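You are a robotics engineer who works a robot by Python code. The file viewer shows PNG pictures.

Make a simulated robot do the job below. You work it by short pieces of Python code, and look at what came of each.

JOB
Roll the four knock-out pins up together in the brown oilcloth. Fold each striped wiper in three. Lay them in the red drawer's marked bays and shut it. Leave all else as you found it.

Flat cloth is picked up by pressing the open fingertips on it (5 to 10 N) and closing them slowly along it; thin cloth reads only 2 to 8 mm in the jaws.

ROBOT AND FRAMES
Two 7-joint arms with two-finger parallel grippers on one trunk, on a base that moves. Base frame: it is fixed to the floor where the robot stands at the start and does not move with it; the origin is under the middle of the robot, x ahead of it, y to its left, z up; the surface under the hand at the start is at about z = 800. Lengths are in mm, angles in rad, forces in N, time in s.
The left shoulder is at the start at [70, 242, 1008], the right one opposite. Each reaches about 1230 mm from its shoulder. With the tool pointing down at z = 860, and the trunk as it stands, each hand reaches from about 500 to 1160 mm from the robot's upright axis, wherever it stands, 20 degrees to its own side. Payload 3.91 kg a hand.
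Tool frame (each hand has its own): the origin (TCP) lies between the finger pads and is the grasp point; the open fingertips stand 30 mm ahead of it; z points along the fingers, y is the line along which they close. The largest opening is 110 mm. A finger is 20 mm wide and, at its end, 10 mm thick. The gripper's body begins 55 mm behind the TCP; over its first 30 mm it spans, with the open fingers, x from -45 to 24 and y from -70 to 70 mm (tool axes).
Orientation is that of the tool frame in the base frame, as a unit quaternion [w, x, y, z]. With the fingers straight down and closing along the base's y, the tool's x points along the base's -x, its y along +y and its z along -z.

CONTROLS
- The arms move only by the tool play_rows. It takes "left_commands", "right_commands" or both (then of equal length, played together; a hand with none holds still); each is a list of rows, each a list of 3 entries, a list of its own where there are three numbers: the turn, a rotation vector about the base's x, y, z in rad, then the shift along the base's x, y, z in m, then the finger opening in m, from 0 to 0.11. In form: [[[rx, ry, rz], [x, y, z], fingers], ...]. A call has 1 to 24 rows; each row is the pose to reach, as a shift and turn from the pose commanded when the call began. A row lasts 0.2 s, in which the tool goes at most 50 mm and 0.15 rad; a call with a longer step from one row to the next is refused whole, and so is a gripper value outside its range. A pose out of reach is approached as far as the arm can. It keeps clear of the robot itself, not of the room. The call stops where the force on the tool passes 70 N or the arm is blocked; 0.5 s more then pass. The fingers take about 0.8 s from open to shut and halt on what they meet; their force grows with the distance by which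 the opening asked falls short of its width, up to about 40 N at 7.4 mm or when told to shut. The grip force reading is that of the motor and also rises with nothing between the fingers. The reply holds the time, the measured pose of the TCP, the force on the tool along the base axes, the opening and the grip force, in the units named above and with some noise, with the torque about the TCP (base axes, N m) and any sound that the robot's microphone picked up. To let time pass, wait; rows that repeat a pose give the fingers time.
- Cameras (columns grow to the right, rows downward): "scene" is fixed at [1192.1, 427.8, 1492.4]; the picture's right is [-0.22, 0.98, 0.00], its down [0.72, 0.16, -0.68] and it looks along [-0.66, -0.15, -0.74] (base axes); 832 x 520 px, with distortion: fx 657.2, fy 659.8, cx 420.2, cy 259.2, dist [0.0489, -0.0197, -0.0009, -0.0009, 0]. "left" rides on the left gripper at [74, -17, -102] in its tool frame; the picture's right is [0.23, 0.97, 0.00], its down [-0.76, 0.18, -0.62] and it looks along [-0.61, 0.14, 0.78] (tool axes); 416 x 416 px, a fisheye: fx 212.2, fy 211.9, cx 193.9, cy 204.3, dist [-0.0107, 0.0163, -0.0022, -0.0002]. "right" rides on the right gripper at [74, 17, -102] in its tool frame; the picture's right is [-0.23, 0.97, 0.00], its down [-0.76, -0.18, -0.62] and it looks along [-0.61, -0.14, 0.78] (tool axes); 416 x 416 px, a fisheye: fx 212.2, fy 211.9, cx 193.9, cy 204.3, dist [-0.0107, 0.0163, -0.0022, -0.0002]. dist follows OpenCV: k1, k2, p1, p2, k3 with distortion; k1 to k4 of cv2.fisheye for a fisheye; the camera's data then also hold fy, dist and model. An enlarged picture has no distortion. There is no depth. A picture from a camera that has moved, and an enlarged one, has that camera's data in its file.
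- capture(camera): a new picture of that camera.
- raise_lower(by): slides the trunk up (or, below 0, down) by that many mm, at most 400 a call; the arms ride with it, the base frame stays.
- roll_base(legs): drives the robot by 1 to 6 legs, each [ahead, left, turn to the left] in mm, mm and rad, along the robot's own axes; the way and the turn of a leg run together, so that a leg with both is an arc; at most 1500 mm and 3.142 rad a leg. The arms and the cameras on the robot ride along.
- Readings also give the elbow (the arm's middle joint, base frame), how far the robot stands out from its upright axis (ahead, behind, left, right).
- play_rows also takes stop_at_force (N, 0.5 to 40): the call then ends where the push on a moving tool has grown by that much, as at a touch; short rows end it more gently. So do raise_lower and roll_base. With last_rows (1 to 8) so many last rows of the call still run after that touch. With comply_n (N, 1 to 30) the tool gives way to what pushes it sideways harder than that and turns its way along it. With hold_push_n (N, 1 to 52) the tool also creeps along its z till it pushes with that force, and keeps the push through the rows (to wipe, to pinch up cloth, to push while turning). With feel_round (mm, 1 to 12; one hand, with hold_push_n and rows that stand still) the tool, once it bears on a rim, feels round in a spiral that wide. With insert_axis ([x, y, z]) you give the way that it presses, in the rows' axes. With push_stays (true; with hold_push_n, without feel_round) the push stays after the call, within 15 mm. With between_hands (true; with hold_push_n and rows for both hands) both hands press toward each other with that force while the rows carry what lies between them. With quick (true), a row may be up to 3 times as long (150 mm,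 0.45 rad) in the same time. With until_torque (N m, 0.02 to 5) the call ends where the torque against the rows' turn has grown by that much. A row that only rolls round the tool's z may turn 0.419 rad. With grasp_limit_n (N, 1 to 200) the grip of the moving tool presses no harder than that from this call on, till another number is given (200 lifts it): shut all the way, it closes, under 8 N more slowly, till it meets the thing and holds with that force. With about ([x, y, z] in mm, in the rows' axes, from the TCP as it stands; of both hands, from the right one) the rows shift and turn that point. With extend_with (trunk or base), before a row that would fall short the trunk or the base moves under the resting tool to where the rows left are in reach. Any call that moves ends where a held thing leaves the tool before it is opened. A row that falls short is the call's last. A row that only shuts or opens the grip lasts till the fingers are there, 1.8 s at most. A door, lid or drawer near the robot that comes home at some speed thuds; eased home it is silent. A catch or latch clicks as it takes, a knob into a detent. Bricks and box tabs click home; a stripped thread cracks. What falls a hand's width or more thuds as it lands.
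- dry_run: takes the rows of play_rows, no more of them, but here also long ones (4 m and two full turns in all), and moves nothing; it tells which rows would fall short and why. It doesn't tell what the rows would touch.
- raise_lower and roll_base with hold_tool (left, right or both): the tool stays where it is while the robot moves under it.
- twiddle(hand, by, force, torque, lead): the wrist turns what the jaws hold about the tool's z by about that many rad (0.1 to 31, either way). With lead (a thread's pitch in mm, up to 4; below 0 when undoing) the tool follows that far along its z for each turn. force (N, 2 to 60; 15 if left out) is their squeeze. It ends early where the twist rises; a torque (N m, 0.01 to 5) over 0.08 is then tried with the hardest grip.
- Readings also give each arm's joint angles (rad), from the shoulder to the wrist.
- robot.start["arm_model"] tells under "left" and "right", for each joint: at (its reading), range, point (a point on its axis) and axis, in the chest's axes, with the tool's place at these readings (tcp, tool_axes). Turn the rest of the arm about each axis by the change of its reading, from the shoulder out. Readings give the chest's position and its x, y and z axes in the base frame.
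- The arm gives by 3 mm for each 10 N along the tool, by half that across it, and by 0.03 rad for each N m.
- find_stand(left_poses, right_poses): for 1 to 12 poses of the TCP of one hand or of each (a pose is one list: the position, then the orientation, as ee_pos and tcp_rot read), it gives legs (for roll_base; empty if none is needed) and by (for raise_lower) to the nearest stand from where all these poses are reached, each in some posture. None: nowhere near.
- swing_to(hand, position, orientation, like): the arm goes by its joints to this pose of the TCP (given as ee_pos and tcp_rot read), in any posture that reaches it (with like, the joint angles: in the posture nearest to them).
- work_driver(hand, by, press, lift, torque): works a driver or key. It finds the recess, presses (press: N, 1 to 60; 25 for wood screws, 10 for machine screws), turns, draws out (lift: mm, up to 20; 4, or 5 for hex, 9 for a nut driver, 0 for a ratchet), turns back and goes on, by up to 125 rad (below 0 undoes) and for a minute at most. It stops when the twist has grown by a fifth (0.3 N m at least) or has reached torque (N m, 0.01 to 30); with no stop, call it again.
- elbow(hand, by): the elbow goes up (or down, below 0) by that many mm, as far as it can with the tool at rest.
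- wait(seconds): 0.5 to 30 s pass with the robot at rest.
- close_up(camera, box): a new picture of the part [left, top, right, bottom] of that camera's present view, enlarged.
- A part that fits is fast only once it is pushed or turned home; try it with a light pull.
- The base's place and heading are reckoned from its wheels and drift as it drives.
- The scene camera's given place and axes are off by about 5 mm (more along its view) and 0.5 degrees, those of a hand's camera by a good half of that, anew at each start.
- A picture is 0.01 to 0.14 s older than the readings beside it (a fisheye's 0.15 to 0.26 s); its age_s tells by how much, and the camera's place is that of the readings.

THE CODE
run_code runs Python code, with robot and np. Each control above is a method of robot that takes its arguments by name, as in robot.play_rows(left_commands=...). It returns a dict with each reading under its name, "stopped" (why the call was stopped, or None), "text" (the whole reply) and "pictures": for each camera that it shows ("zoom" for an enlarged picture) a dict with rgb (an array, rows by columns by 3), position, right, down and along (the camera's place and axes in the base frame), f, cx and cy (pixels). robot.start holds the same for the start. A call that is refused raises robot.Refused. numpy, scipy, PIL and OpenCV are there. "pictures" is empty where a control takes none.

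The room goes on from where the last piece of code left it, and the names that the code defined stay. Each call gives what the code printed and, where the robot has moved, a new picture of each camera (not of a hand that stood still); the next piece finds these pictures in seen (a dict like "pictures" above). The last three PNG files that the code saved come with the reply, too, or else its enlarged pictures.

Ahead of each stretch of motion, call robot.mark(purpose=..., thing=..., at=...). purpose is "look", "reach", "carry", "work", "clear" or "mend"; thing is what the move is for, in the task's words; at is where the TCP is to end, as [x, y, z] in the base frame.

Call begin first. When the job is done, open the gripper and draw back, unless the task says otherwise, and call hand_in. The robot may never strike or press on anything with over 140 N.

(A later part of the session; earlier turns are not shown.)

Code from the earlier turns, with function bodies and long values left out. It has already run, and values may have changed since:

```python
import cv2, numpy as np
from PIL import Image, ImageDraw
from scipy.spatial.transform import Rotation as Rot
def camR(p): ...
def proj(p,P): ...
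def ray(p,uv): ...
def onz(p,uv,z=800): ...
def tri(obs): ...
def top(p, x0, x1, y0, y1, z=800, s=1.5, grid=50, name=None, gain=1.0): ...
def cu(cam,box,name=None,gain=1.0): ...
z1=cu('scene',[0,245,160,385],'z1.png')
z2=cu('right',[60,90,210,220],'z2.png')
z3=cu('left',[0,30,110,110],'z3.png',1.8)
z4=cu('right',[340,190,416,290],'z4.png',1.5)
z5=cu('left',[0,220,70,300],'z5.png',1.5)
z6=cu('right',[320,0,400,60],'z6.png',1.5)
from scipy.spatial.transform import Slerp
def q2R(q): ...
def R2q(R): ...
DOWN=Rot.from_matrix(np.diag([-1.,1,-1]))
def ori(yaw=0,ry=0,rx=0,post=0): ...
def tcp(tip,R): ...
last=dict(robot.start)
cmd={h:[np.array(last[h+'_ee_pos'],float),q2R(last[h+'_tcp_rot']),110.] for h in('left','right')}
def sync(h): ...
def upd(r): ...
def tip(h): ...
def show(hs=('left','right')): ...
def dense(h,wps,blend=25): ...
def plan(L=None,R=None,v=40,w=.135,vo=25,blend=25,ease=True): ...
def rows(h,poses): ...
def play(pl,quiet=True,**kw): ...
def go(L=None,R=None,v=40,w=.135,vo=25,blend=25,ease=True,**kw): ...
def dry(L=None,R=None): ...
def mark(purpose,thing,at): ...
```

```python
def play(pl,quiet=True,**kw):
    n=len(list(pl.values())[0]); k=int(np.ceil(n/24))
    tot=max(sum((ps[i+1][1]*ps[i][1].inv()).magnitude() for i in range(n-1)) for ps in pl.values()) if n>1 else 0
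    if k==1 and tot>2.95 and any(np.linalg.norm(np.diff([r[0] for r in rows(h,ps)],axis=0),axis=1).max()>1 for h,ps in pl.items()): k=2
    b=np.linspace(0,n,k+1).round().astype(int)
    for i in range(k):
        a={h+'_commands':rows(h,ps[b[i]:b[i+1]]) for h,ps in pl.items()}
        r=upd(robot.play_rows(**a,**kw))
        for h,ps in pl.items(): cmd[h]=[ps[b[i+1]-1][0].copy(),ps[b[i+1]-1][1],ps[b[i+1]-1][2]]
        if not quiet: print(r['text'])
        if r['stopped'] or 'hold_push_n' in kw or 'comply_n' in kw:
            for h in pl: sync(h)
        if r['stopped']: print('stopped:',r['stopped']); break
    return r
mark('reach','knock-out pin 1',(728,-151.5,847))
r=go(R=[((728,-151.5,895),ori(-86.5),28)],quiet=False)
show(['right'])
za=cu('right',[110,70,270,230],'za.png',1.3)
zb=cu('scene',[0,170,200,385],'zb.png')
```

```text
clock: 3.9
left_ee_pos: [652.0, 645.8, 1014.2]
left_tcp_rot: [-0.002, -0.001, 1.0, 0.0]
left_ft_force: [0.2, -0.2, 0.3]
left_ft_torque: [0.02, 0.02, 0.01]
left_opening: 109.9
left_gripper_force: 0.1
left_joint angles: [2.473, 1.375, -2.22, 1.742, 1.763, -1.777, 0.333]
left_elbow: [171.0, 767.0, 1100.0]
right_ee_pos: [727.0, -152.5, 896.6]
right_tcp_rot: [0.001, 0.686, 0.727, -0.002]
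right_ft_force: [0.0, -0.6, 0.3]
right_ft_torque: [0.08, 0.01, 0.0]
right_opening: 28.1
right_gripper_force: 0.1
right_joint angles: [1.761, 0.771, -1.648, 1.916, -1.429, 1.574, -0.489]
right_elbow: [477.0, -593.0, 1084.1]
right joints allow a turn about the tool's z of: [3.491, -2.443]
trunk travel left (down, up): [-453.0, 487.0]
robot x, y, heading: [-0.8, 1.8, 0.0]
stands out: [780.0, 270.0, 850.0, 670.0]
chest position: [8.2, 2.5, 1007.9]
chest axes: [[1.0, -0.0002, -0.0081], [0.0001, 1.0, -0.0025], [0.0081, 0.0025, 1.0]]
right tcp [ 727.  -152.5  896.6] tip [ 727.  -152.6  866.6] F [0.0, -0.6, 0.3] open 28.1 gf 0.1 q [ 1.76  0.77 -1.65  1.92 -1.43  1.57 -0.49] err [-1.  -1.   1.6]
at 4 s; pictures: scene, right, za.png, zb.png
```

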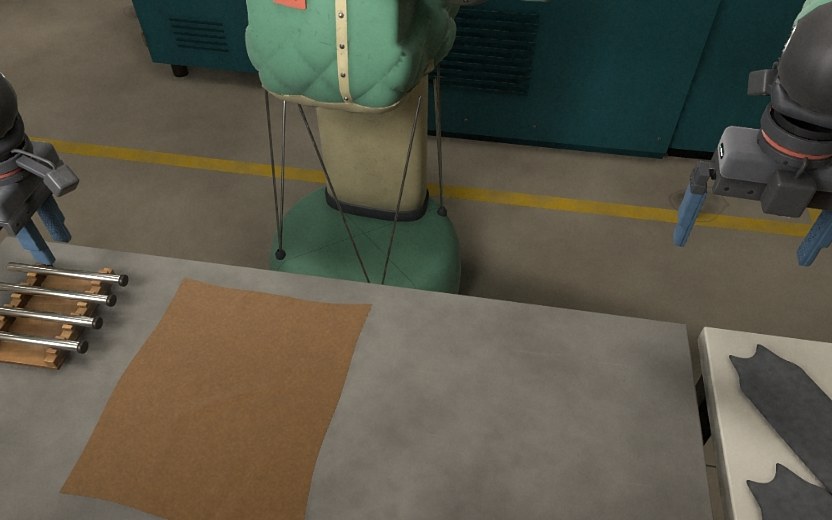

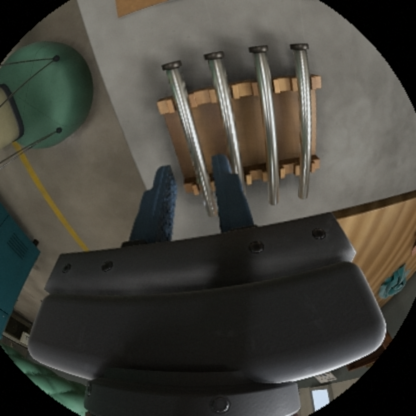

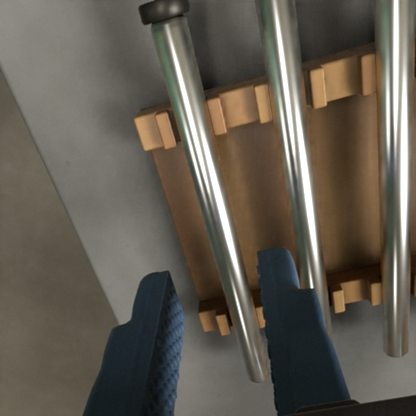

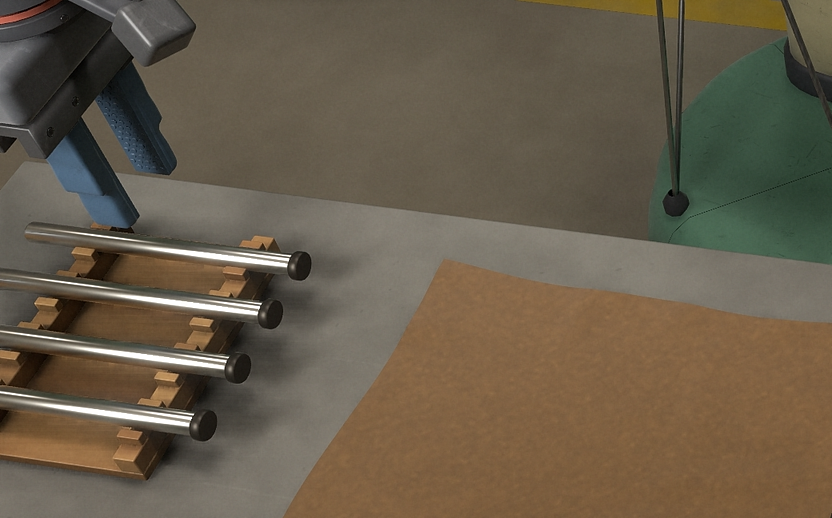

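```python
def fingers(h):
    R=q2R(last[h+'_tcp_rot']); p=np.array(last[h+'_ee_pos']); o=last[h+'_opening']/2; out=[]
    for s in(-1,1):
        out.append(p+R.apply([[-10,s*o,30],[10,s*o,30],[10,s*(o+10),30],[-10,s*(o+10),30]]))
    return out
def over(p,polys,name,sc=2,gain=1.2):
    im=cv2.resize(np.clip(p['rgb']*float(gain),0,255).astype(np.uint8),None,fx=sc,fy=sc,interpolation=cv2.INTER_CUBIC)
    for P in polys:
        uv=(proj(p,P)+.5)*sc-.5; cv2.polylines(im,[np.round(uv*16).astype(np.int32)],True,(255,255,0),1,cv2.LINE_AA,4)
    Image.fromarray(im).save(name)
over(za,fingers('right'),'a.png'); over(zb,fingers('right'),'b.png')
zc=cu('right',[130,20,340,230])
top(zc,680,880,-260,-40,z=828,s=4,grid=20,name='c.png',gain=1.3)
print(tri([(z2,(81,224)),(za,(259,379))]), tri([(z2,(148,312)),(za,(395,353))]), tri([(z2,(318,145)),(za,(163,8))]))
```

```text
(array([ 734.117, -232.596,  827.001]), [0.5, 0.5]) (array([ 802.434, -227.351,  826.579]), [0.5, 0.5]) (array([723.214, -76.33 , 826.868]), [0.9, 0.9])
at 4 s; pictures: a.png, b.png, c.png
```

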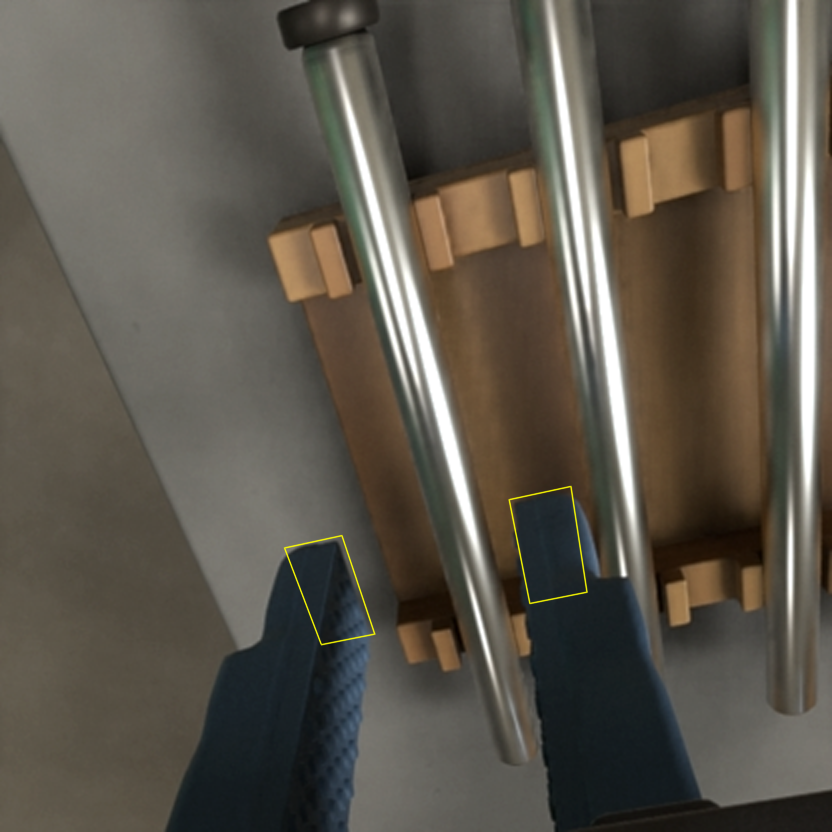

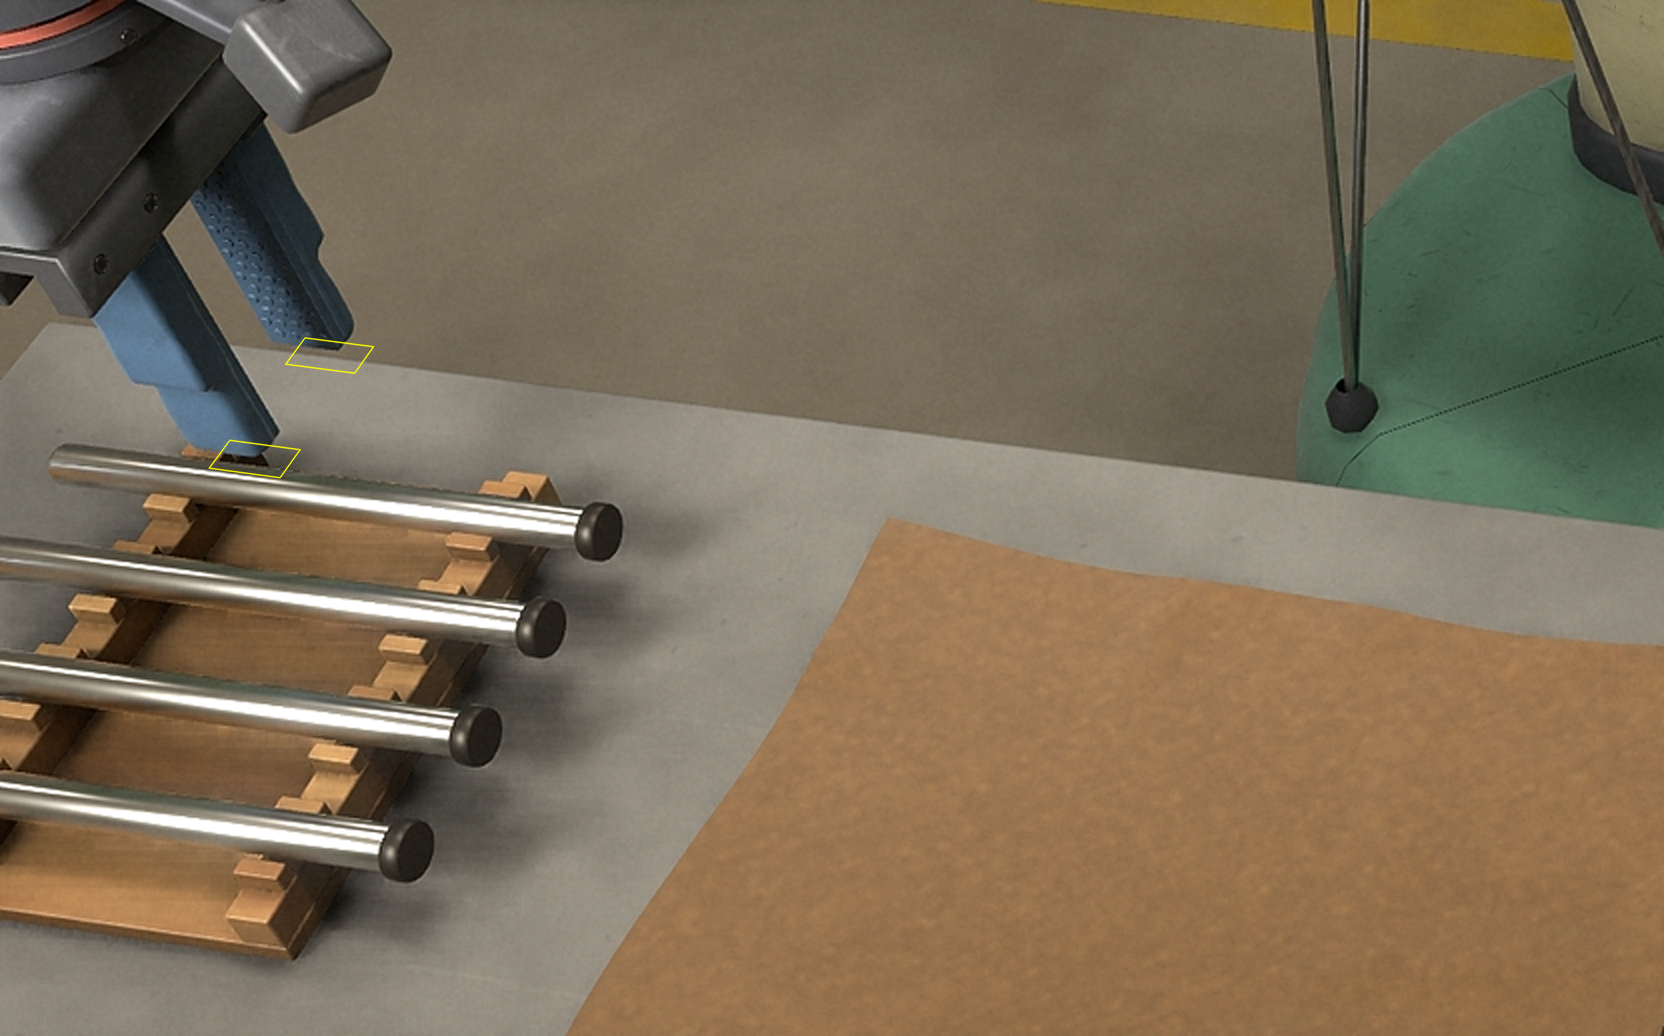

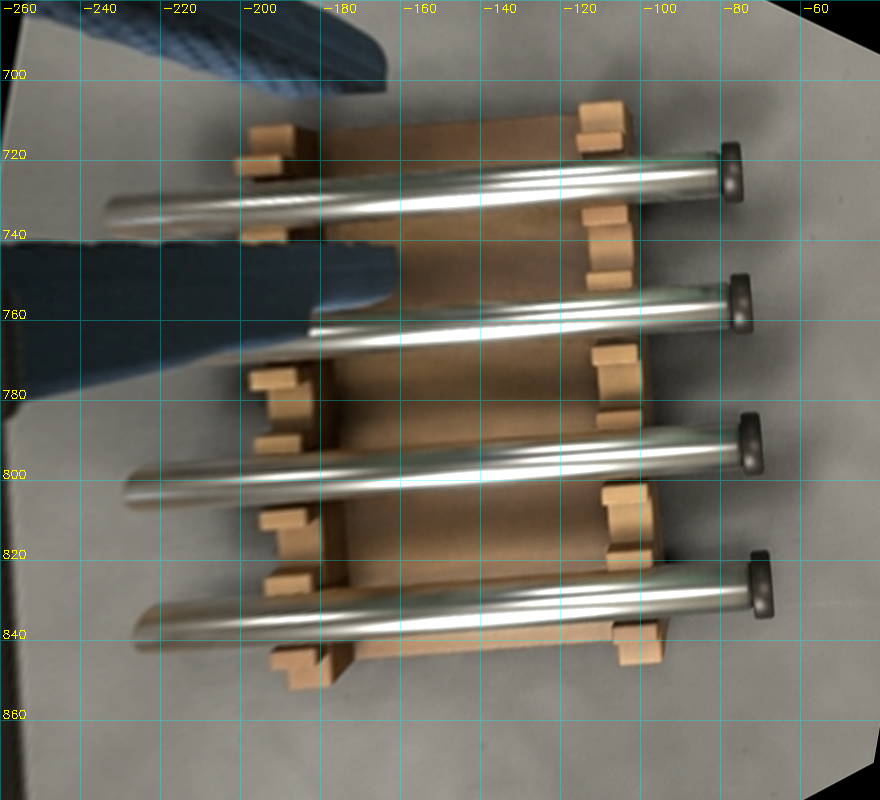

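```python
go(R=[((728.8,-152.5,850.5),None,26)],v=25)
go(R=[(None,None,0)],vo=200,grasp_limit_n=25)
show(['right'])
mark('carry','knock-out pin 1',(738,118,833))
go(R=[((728.8,-152.5,890),),((738,118,885),ori(-88)),((738,118,840),)])
show(['right'])
r=go(R=[((738,118,828),)],v=3,ease=False,stop_at_force=2.5)
show(['right'])
```

```text
right tcp [ 727.3 -154.1  852. ] tip [ 727.3 -154.2  822. ] F [0.2, -0.1, -0.3] open 11.5 gf 25.4 q [ 1.72  0.78 -1.69  1.93 -1.48  1.52 -0.48] err [-1.5 -1.6  1.5]
right tcp [736.8 117.1 841.9] tip [736.8 117.  811.9] F [0.1, -0.1, -1.6] open 11.1 gf 24.7 q [ 1.7   0.3  -1.67  1.69 -1.46  1.49 -0.23] err [-1.2 -0.9  1.9]
stopped: stopped in row 4 (right hand): the force on the tool changed by as much as was asked; the commanded pose now lies on the row's line, as far along as the tool got
right tcp [736.8 117.1 835.3] tip [736.8 117.1 805.3] F [0.5, -0.5, -0.6] open 11.1 gf 24.8 q [ 1.7   0.3  -1.67  1.69 -1.47  1.49 -0.23] err [0. 0. 0.]
STOPPED stopped in row 4 (right hand): the force on the tool changed by as much as was asked; the commanded pose now lies on the row's line, as far along as the tool got
at 10 s; pictures: scene, right
```

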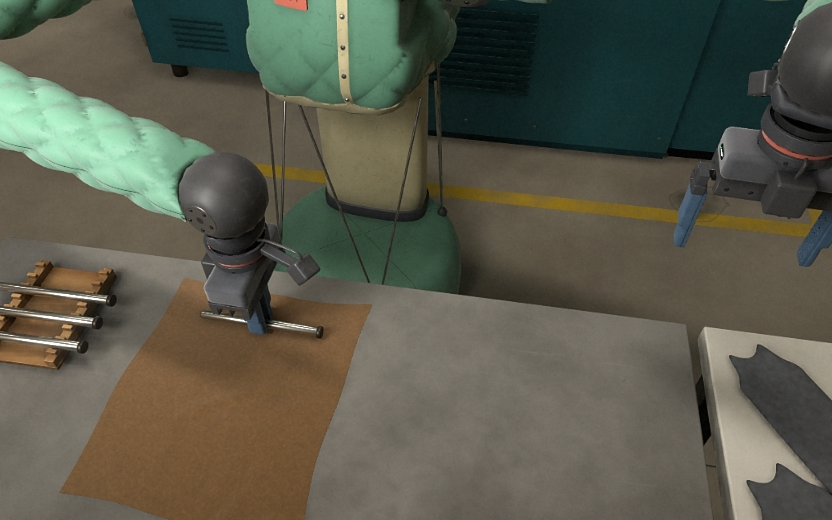

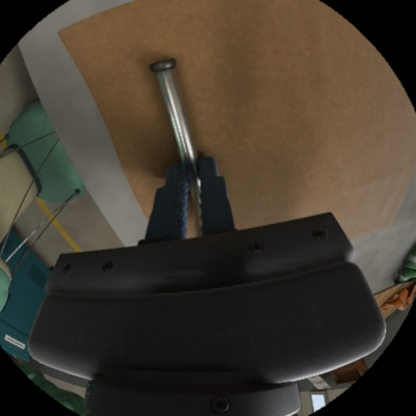

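```python
mark('clear','knock-out pin 1',(737,117,885))
go(R=[(None,None,17)],vo=200)
mark('reach','knock-out pin 2',(762,-151,851.5))
go(R=[((737,117,885),None,20),((762,-151,890),ori(-86.5),26),((762,-151,851.5),)],blend=20)
show(['right'])
go(R=[(None,None,0)],vo=200)
show(['right'])
dry(R=[((762,-151,900),ori(-90)),((762,-100,900),ori(-130)),((762,-50,900),ori(-170)),((762,0,900),ori(-210)),((762,60,900),ori(-240)),((762,110,900),ori(-260))])
z=cu('scene',[130,260,400,440],'a.png')
```

```text
right tcp [ 762.  -151.3  851.3] tip [ 762.  -151.4  821.3] F [0.1, -0.1, 0.0] open 26.3 gf 0.0 q [ 1.72  0.74 -1.68  1.84 -1.48  1.53 -0.54] err [ 0.  -0.3 -0.2]
right tcp [ 762.3 -151.2  851.7] tip [ 762.3 -151.3  821.7] F [-0.3, -0.2, 1.1] open 11.1 gf 26.5 q [ 1.71  0.74 -1.68  1.84 -1.48  1.53 -0.54] err [ 0.3 -0.2  0.2]
every row is in reach
at 14 s; pictures: scene, right, a.png
```

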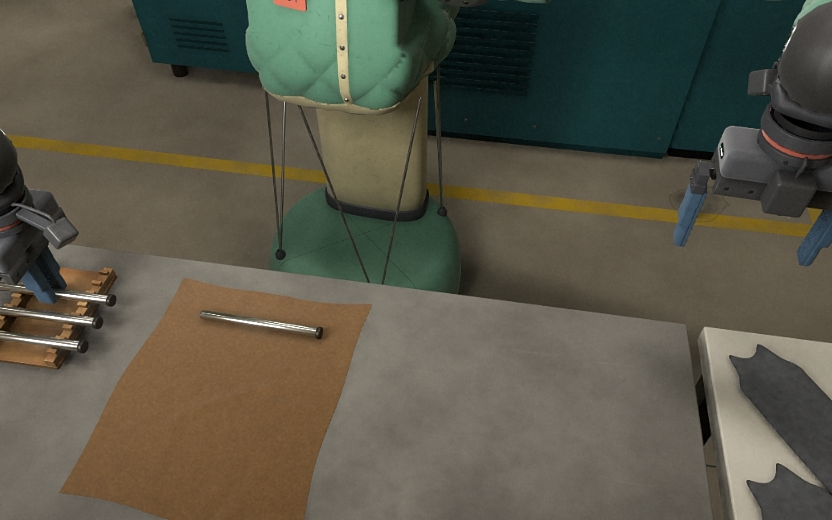

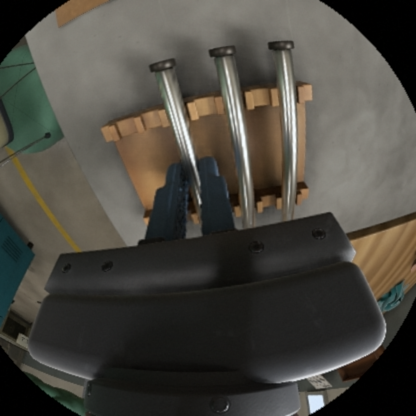

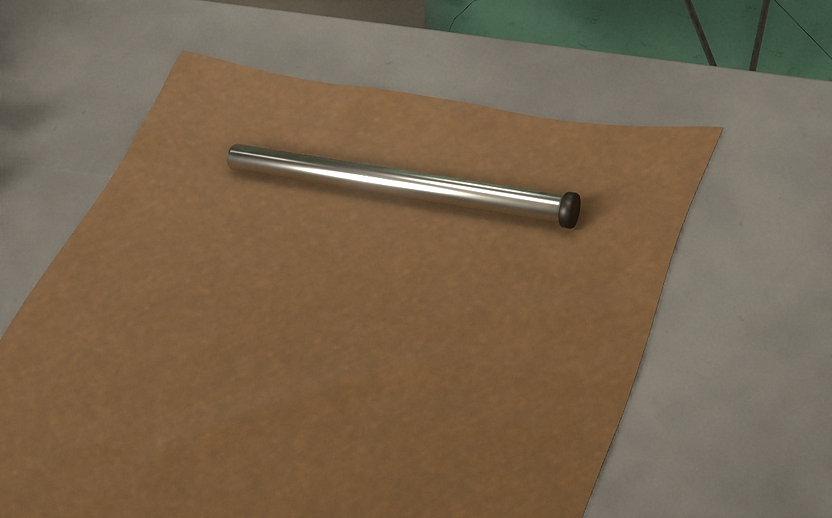

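```python
mark('carry','knock-out pin 2',(761.5,110,834))
go(R=[((762,-151,890),ori(-90)),((762,-20,895),ori(-180)),((761.5,110,870),ori(-268)),((761.5,110,834.3),)],v=[40,40,40,20],blend=20)
show(['right'])
zw=cu('right',[0,200,140,340],'a.png',1.5)
mark('clear','knock-out pin 2',(761.5,110,885))
go(R=[(None,None,15.5)],vo=200)
mark('reach','knock-out pin 3',(797.5,-148.5,851.5))
go(R=[((761.5,110,885),None,16),((797.5,-148.5,890),ori(-266.5),26),((797.5,-148.5,851.5),)],blend=20)
show(['right'])
go(R=[(None,None,0)],vo=200)
show(['right'])
z=cu('scene',[130,260,400,440],'b.png')
```

```text
right tcp [761.3 110.4 835.1] tip [761.3 110.3 805.1] F [-0.2, -0.2, -1.0] open 11.1 gf 26.0 q [ 1.8   0.28 -1.82  1.63 -1.36  1.38  2.83] err [-0.2  0.4  0.8]
right tcp [ 797.3 -148.3  851.4] tip [ 797.3 -148.3  821.4] F [-0.2, 0.1, 0.2] open 25.2 gf 0.0 q [ 1.84  0.68 -1.86  1.75 -1.39  1.42  2.53] err [-0.2  0.2 -0.1]
right tcp [ 797.8 -148.3  851.7] tip [ 797.6 -148.3  821.7] F [-0.1, -0.9, 1.0] open 11.1 gf 25.9 q [ 1.84  0.68 -1.86  1.74 -1.39  1.42  2.53] err [0.3 0.2 0.2]
at 25 s; pictures: scene, right, a.png, b.png
```

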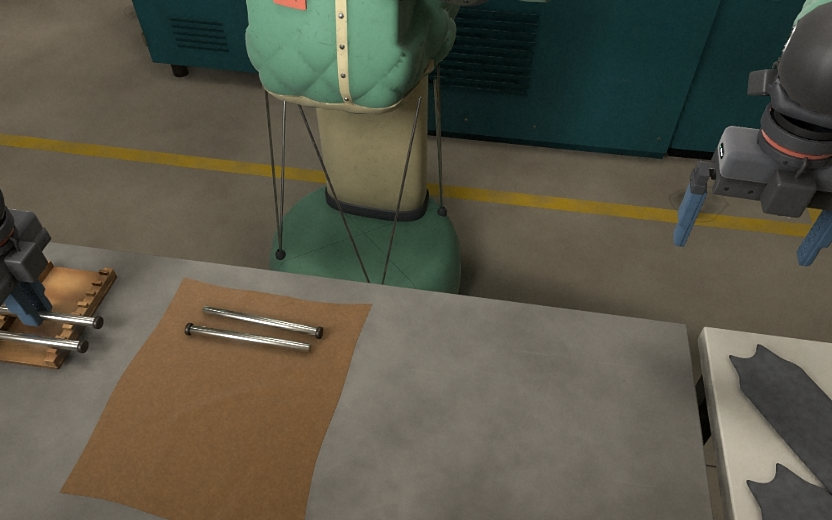

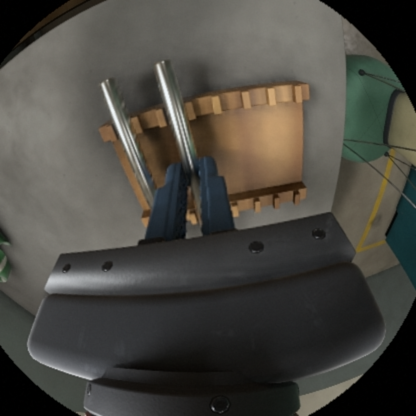

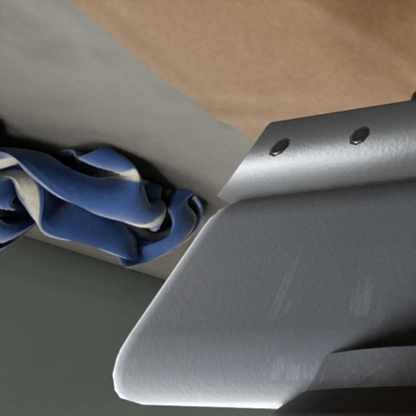

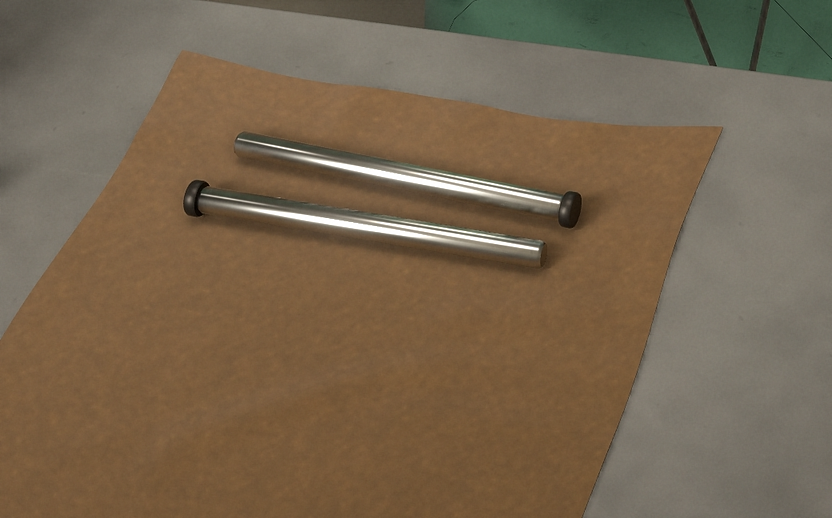

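```python
mark('carry','knock-out pin 3',(787,119,834))
go(R=[((797.5,-148.5,890),),((787,119,875),ori(-268)),((787,119,834.5),)],v=[40,40,20],blend=20)
show(['right'])
mark('clear','knock-out pin 3',(787,119,885))
go(R=[(None,None,15.5)],vo=200)
mark('reach','knock-out pin 4',(832,-146,851.5))
go(R=[((787,119,875),None,16),((810,-15,895),ori(-180),22),((832,-146,885),ori(-86.5),26),((832,-146,851.5),)],blend=20)
show(['right'])
go(R=[(None,None,0)],vo=200)
show(['right'])
z=cu('scene',[130,260,400,440],'b.png')
```

```text
right tcp [787.2 119.  835.2] tip [787.1 119.1 805.2] F [-0.2, -0.7, -1.2] open 11.1 gf 25.6 q [ 1.8   0.25 -1.82  1.56 -1.35  1.38  2.79] err [0.2 0.  0.7]
right tcp [ 832.6 -146.7  851.8] tip [ 832.6 -146.7  821.8] F [-0.2, -0.4, 0.0] open 24.1 gf 0.0 q [ 1.7   0.66 -1.67  1.65 -1.48  1.54 -0.65] err [ 0.6 -0.7  0.3]
right tcp [ 832.1 -145.9  851.6] tip [ 831.9 -146.1  821.6] F [-0.1, -0.2, -0.3] open 11.1 gf 26.2 q [ 1.7   0.66 -1.67  1.65 -1.48  1.54 -0.65] err [0.1 0.1 0.1]
at 36 s; pictures: scene, right, b.png
```

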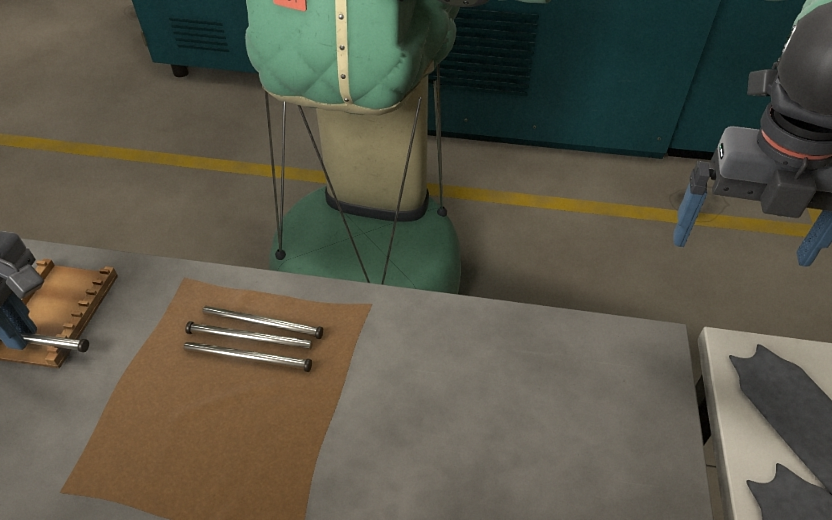

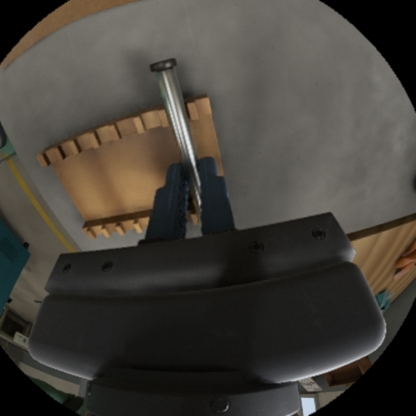

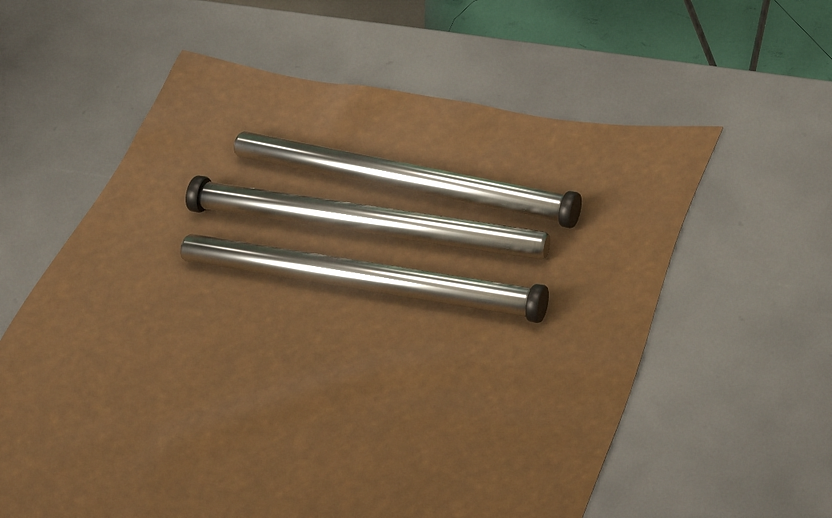

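```python
mark('carry','knock-out pin 4',(812,110,834))
go(R=[((832,-146,890),ori(-90)),((822,-20,895),ori(-180)),((812,111,870),ori(-268)),((812,111,834.5),)],v=[40,40,40,20],blend=20)
show(['right'])
mark('clear','knock-out pin 4',(800,112,870))
go(R=[(None,None,15.5)],vo=200)
go(R=[((812,111,858),None,15.5),((772,114,868),None,110)],blend=10,vo=35)
show(['right'])
z=cu('right',[90,0,330,240]); top(z,660,900,-40,260,z=809,s=3,grid=20,name='a.png',gain=1.3)
zs=cu('scene',[130,260,400,440],'b.png')
```

```text
right tcp [811.7 110.5 834.8] tip [811.6 110.5 804.8] F [0.4, 0.2, 0.0] open 11.1 gf 25.6 q [ 1.78  0.25 -1.81  1.5  -1.36  1.4   2.74] err [-0.3 -0.5  0.3]
right tcp [772.4 113.8 868.1] tip [772.2 113.7 838.1] F [0.2, -0.4, -0.2] open 109.9 gf 0.0 q [ 1.83  0.27 -1.8   1.6  -1.32  1.41  2.81] err [ 0.4 -0.2  0.1]
at 44 s; pictures: scene, right, a.png, b.png
```

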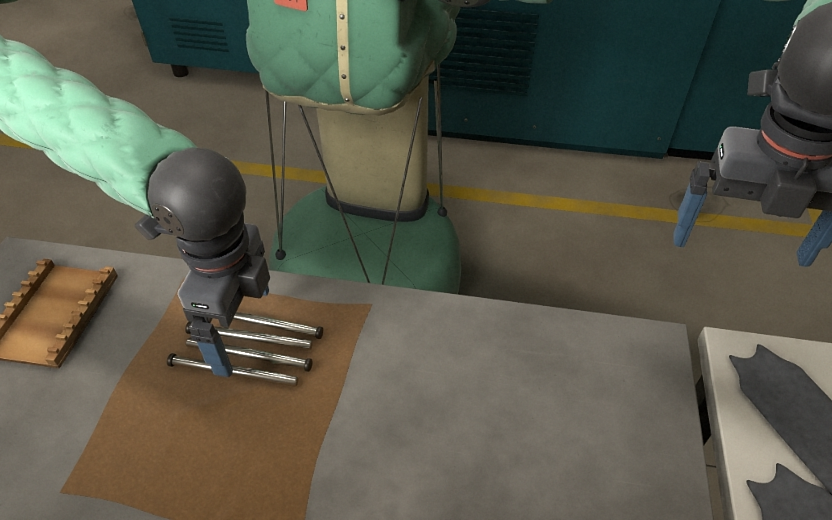

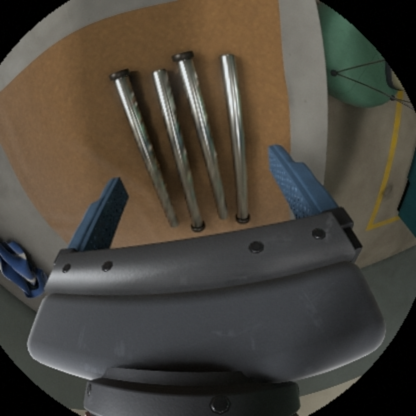

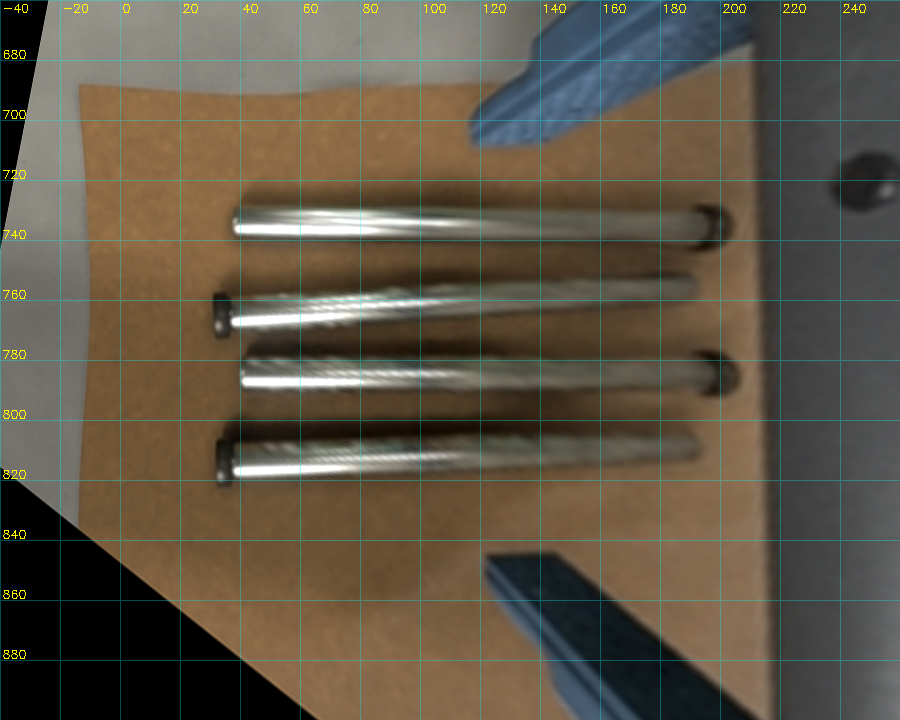

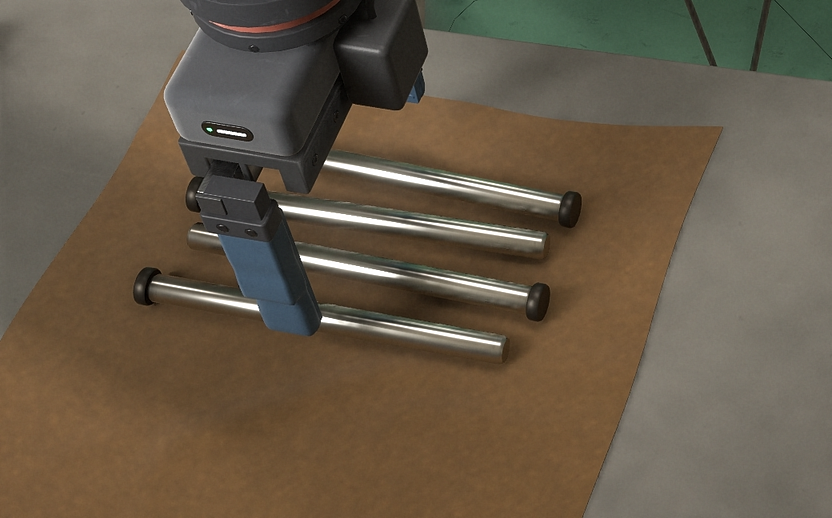

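```python
mark('work','gather the four pins',(784,115,835))
go(R=[((774,115,835),None,110)],v=20)
r=go(R=[((784,115,835),None,47)],vo=7,ease=False)
go(R=[(None,None,47)])
show(['right'])
z=cu('right',[90,0,330,240]); top(z,660,900,-40,260,z=809,s=3,grid=20,name='a.png',gain=1.3)
zs=cu('scene',[130,260,400,440],'b.png')
```

```text
right tcp [784.1 114.8 835.1] tip [784.  114.7 805.1] F [-0.4, -0.4, 1.1] open 47.7 gf 3.0 q [ 1.79  0.26 -1.82  1.57 -1.36  1.38  2.79] err [ 0.1 -0.2  0.1]
at 48 s; pictures: scene, right, a.png, b.png
```

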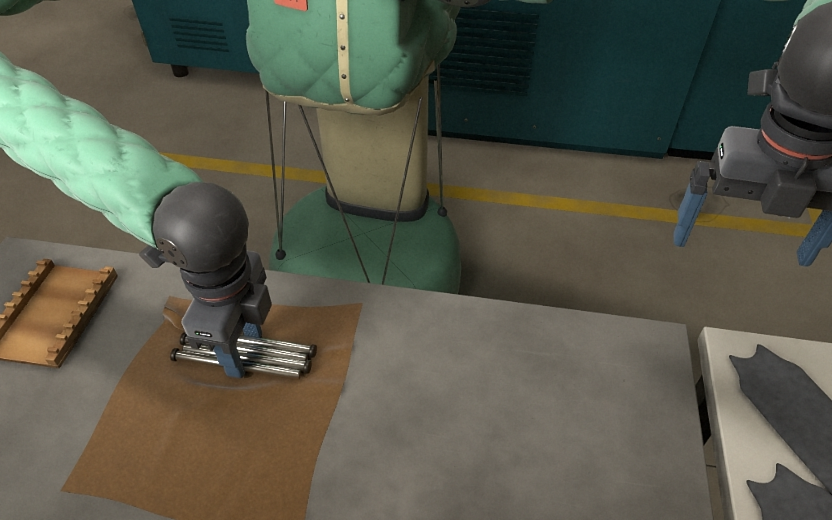

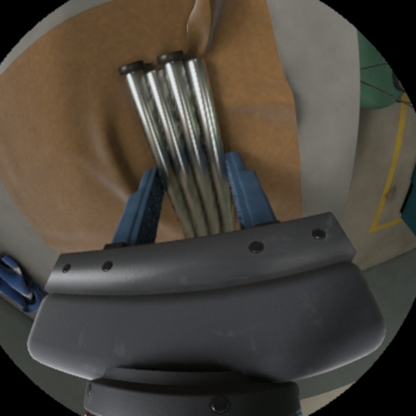

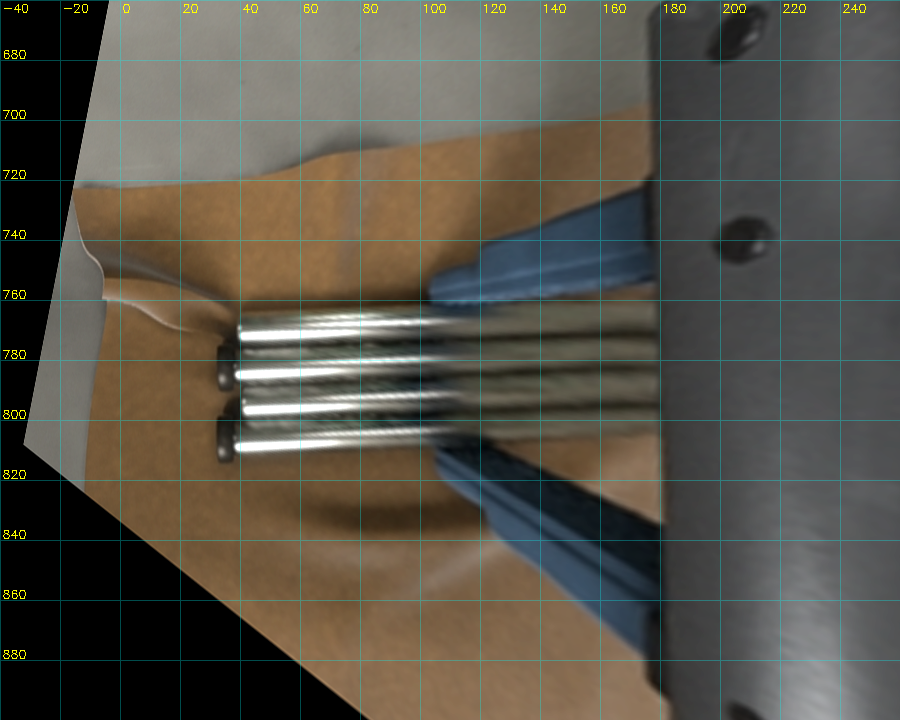

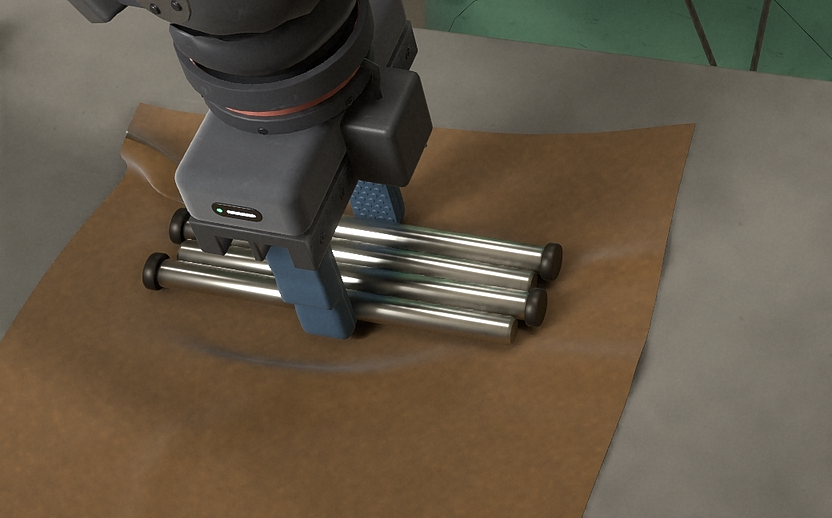

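```python
sync('left')
mark('reach','oilcloth near edge',(736,36,860))
go(R=[((784,115,838),None,53)],vo=200)
go(R=[((784,115,865),None,53),((736,36,862),ori(-266),24)],
   L=[((690,330,930),ori(-60),60),((709,196,862),ori(-84),24)])
show()
zr=cu('right',[90,0,330,240]); top(zr,660,900,-60,260,z=803,s=3,grid=20,name='a.png',gain=1.3)
zl=cu('left',[70,0,310,240]); top(zl,660,900,-20,300,z=803,s=3,grid=20,name='c.png',gain=1.3)
zs=cu('scene',[130,260,400,440],'b.png')
```

```text
left tcp [707.7 195.  864.6] tip [707.8 195.  834.6] F [0.2, 0.2, 0.1] open 24.1 gf 0.1 q [ 2.04  0.8  -2.05  1.99  1.8  -1.32 -0.38] err [-1.3 -1.   2.6]
right tcp [735.6  35.9 862.3] tip [735.6  35.9 832.3] F [-0.2, 0.2, -0.1] open 23.7 gf 0.0 q [ 1.85  0.43 -1.81  1.78 -1.36  1.39  2.8 ] err [-0.4 -0.1  0.3]
at 52 s; pictures: scene, right, left, a.png, c.png, b.png
```

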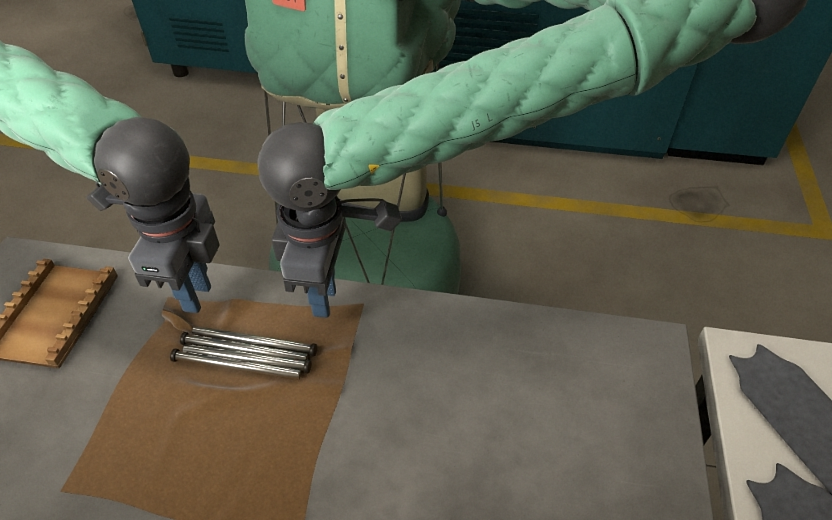

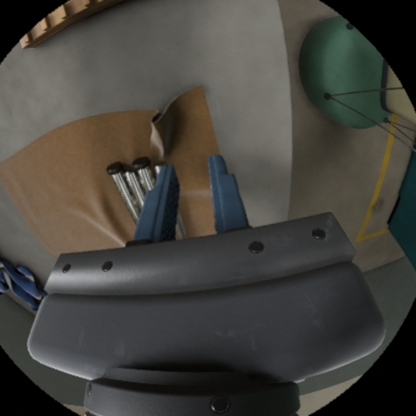

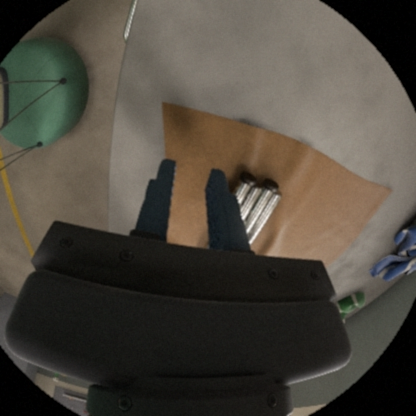

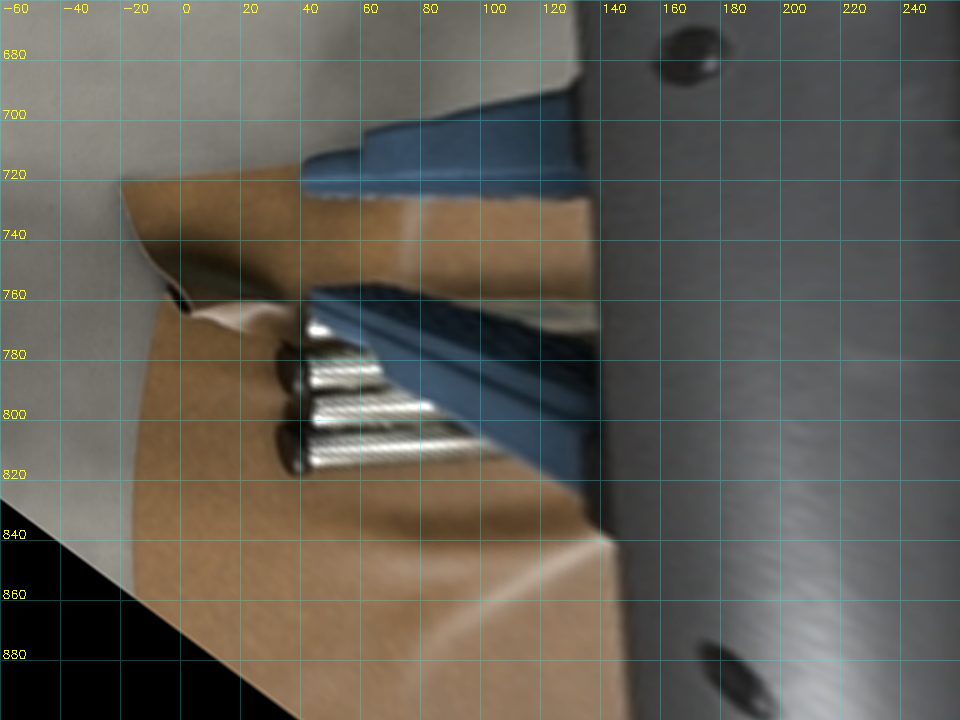

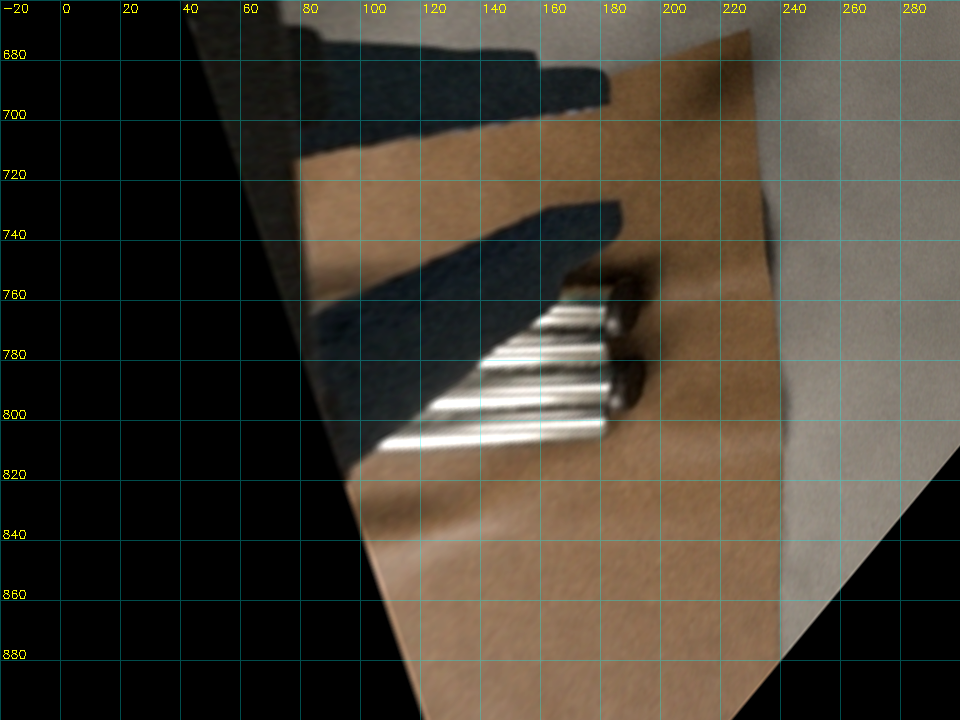

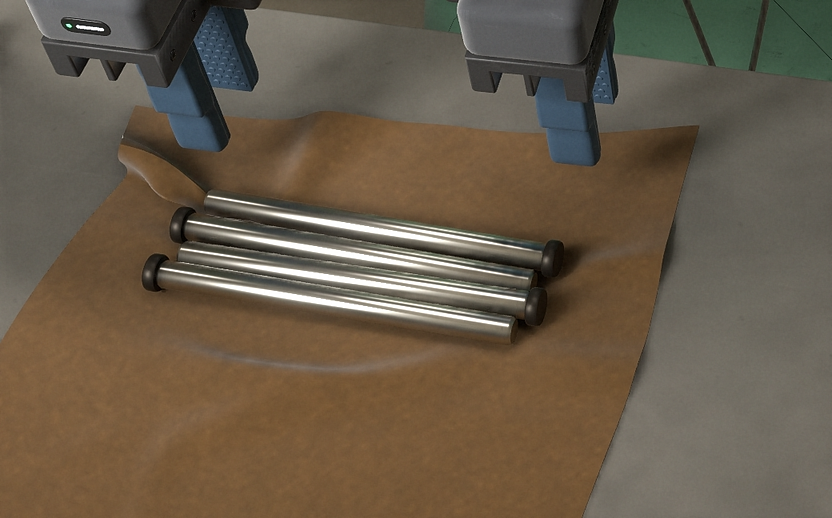

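```python
sync('left')
def still(hs,opens):
    return {h:[(cmd[h][0].copy(),cmd[h][1],float(o)) for o in opens] for h in hs}
go(R=[((731,36,836),ori(-262),23)],L=[((697,195,836),ori(-78),23)],v=20)
show()
r=play(still(('left','right'),[23,23,23,23,23]),hold_push_n=6,grasp_limit_n=200)
show()
r=play(still(('left','right'),[19,15,11,7,3,0,0,0]),hold_push_n=6)
show()
zs=cu('scene',[130,260,400,440],'b.png')
zr=cu('right',[130,90,270,230],'a.png',1.5); zl=cu('left',[120,90,260,230],'c.png',1.8)
```

```text
left tcp [697.5 194.5 834.8] tip [697.5 194.4 804.8] F [0.3, -0.1, -0.2] open 24.1 gf 0.1 q [ 2.02  0.8  -2.08  2.01  1.78 -1.28 -0.25] err [ 0.5 -0.5 -1.2]
right tcp [730.9  35.5 836.1] tip [730.9  35.5 806.1] F [0.1, -0.4, -0.2] open 23.7 gf 0.0 q [ 1.82  0.43 -1.82  1.8  -1.39  1.37  2.75] err [-0.1 -0.5  0.1]
left tcp [696.9 194.  831.1] tip [696.9 193.9 801.1] F [0.2, 0.5, 7.0] open 21.1 gf 0.4 q [ 2.01  0.8  -2.08  2.01  1.77 -1.28 -0.25] err [0. 0. 0.]
right tcp [730.5  36.  831. ] tip [730.4  36.  801. ] F [-0.6, 0.0, 8.0] open 20.7 gf 0.4 q [ 1.81  0.42 -1.83  1.79 -1.4   1.37  2.75] err [0. 0. 0.]
left tcp [697.7 194.5 831. ] tip [697.6 194.5 801. ] F [-0.1, -0.9, 7.6] open 1.9 gf 39.9 q [ 2.    0.8  -2.07  2.01  1.77 -1.29 -0.25] err [0. 0. 0.]
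right tcp [731.   35.7 831.1] tip [731.   35.7 801.1] F [0.2, 0.5, 5.0] open 1.9 gf 22.3 q [ 1.81  0.43 -1.83  1.79 -1.4   1.37  2.75] err [0. 0. 0.]
at 63 s; pictures: scene, right, left, b.png, a.png, c.png
```

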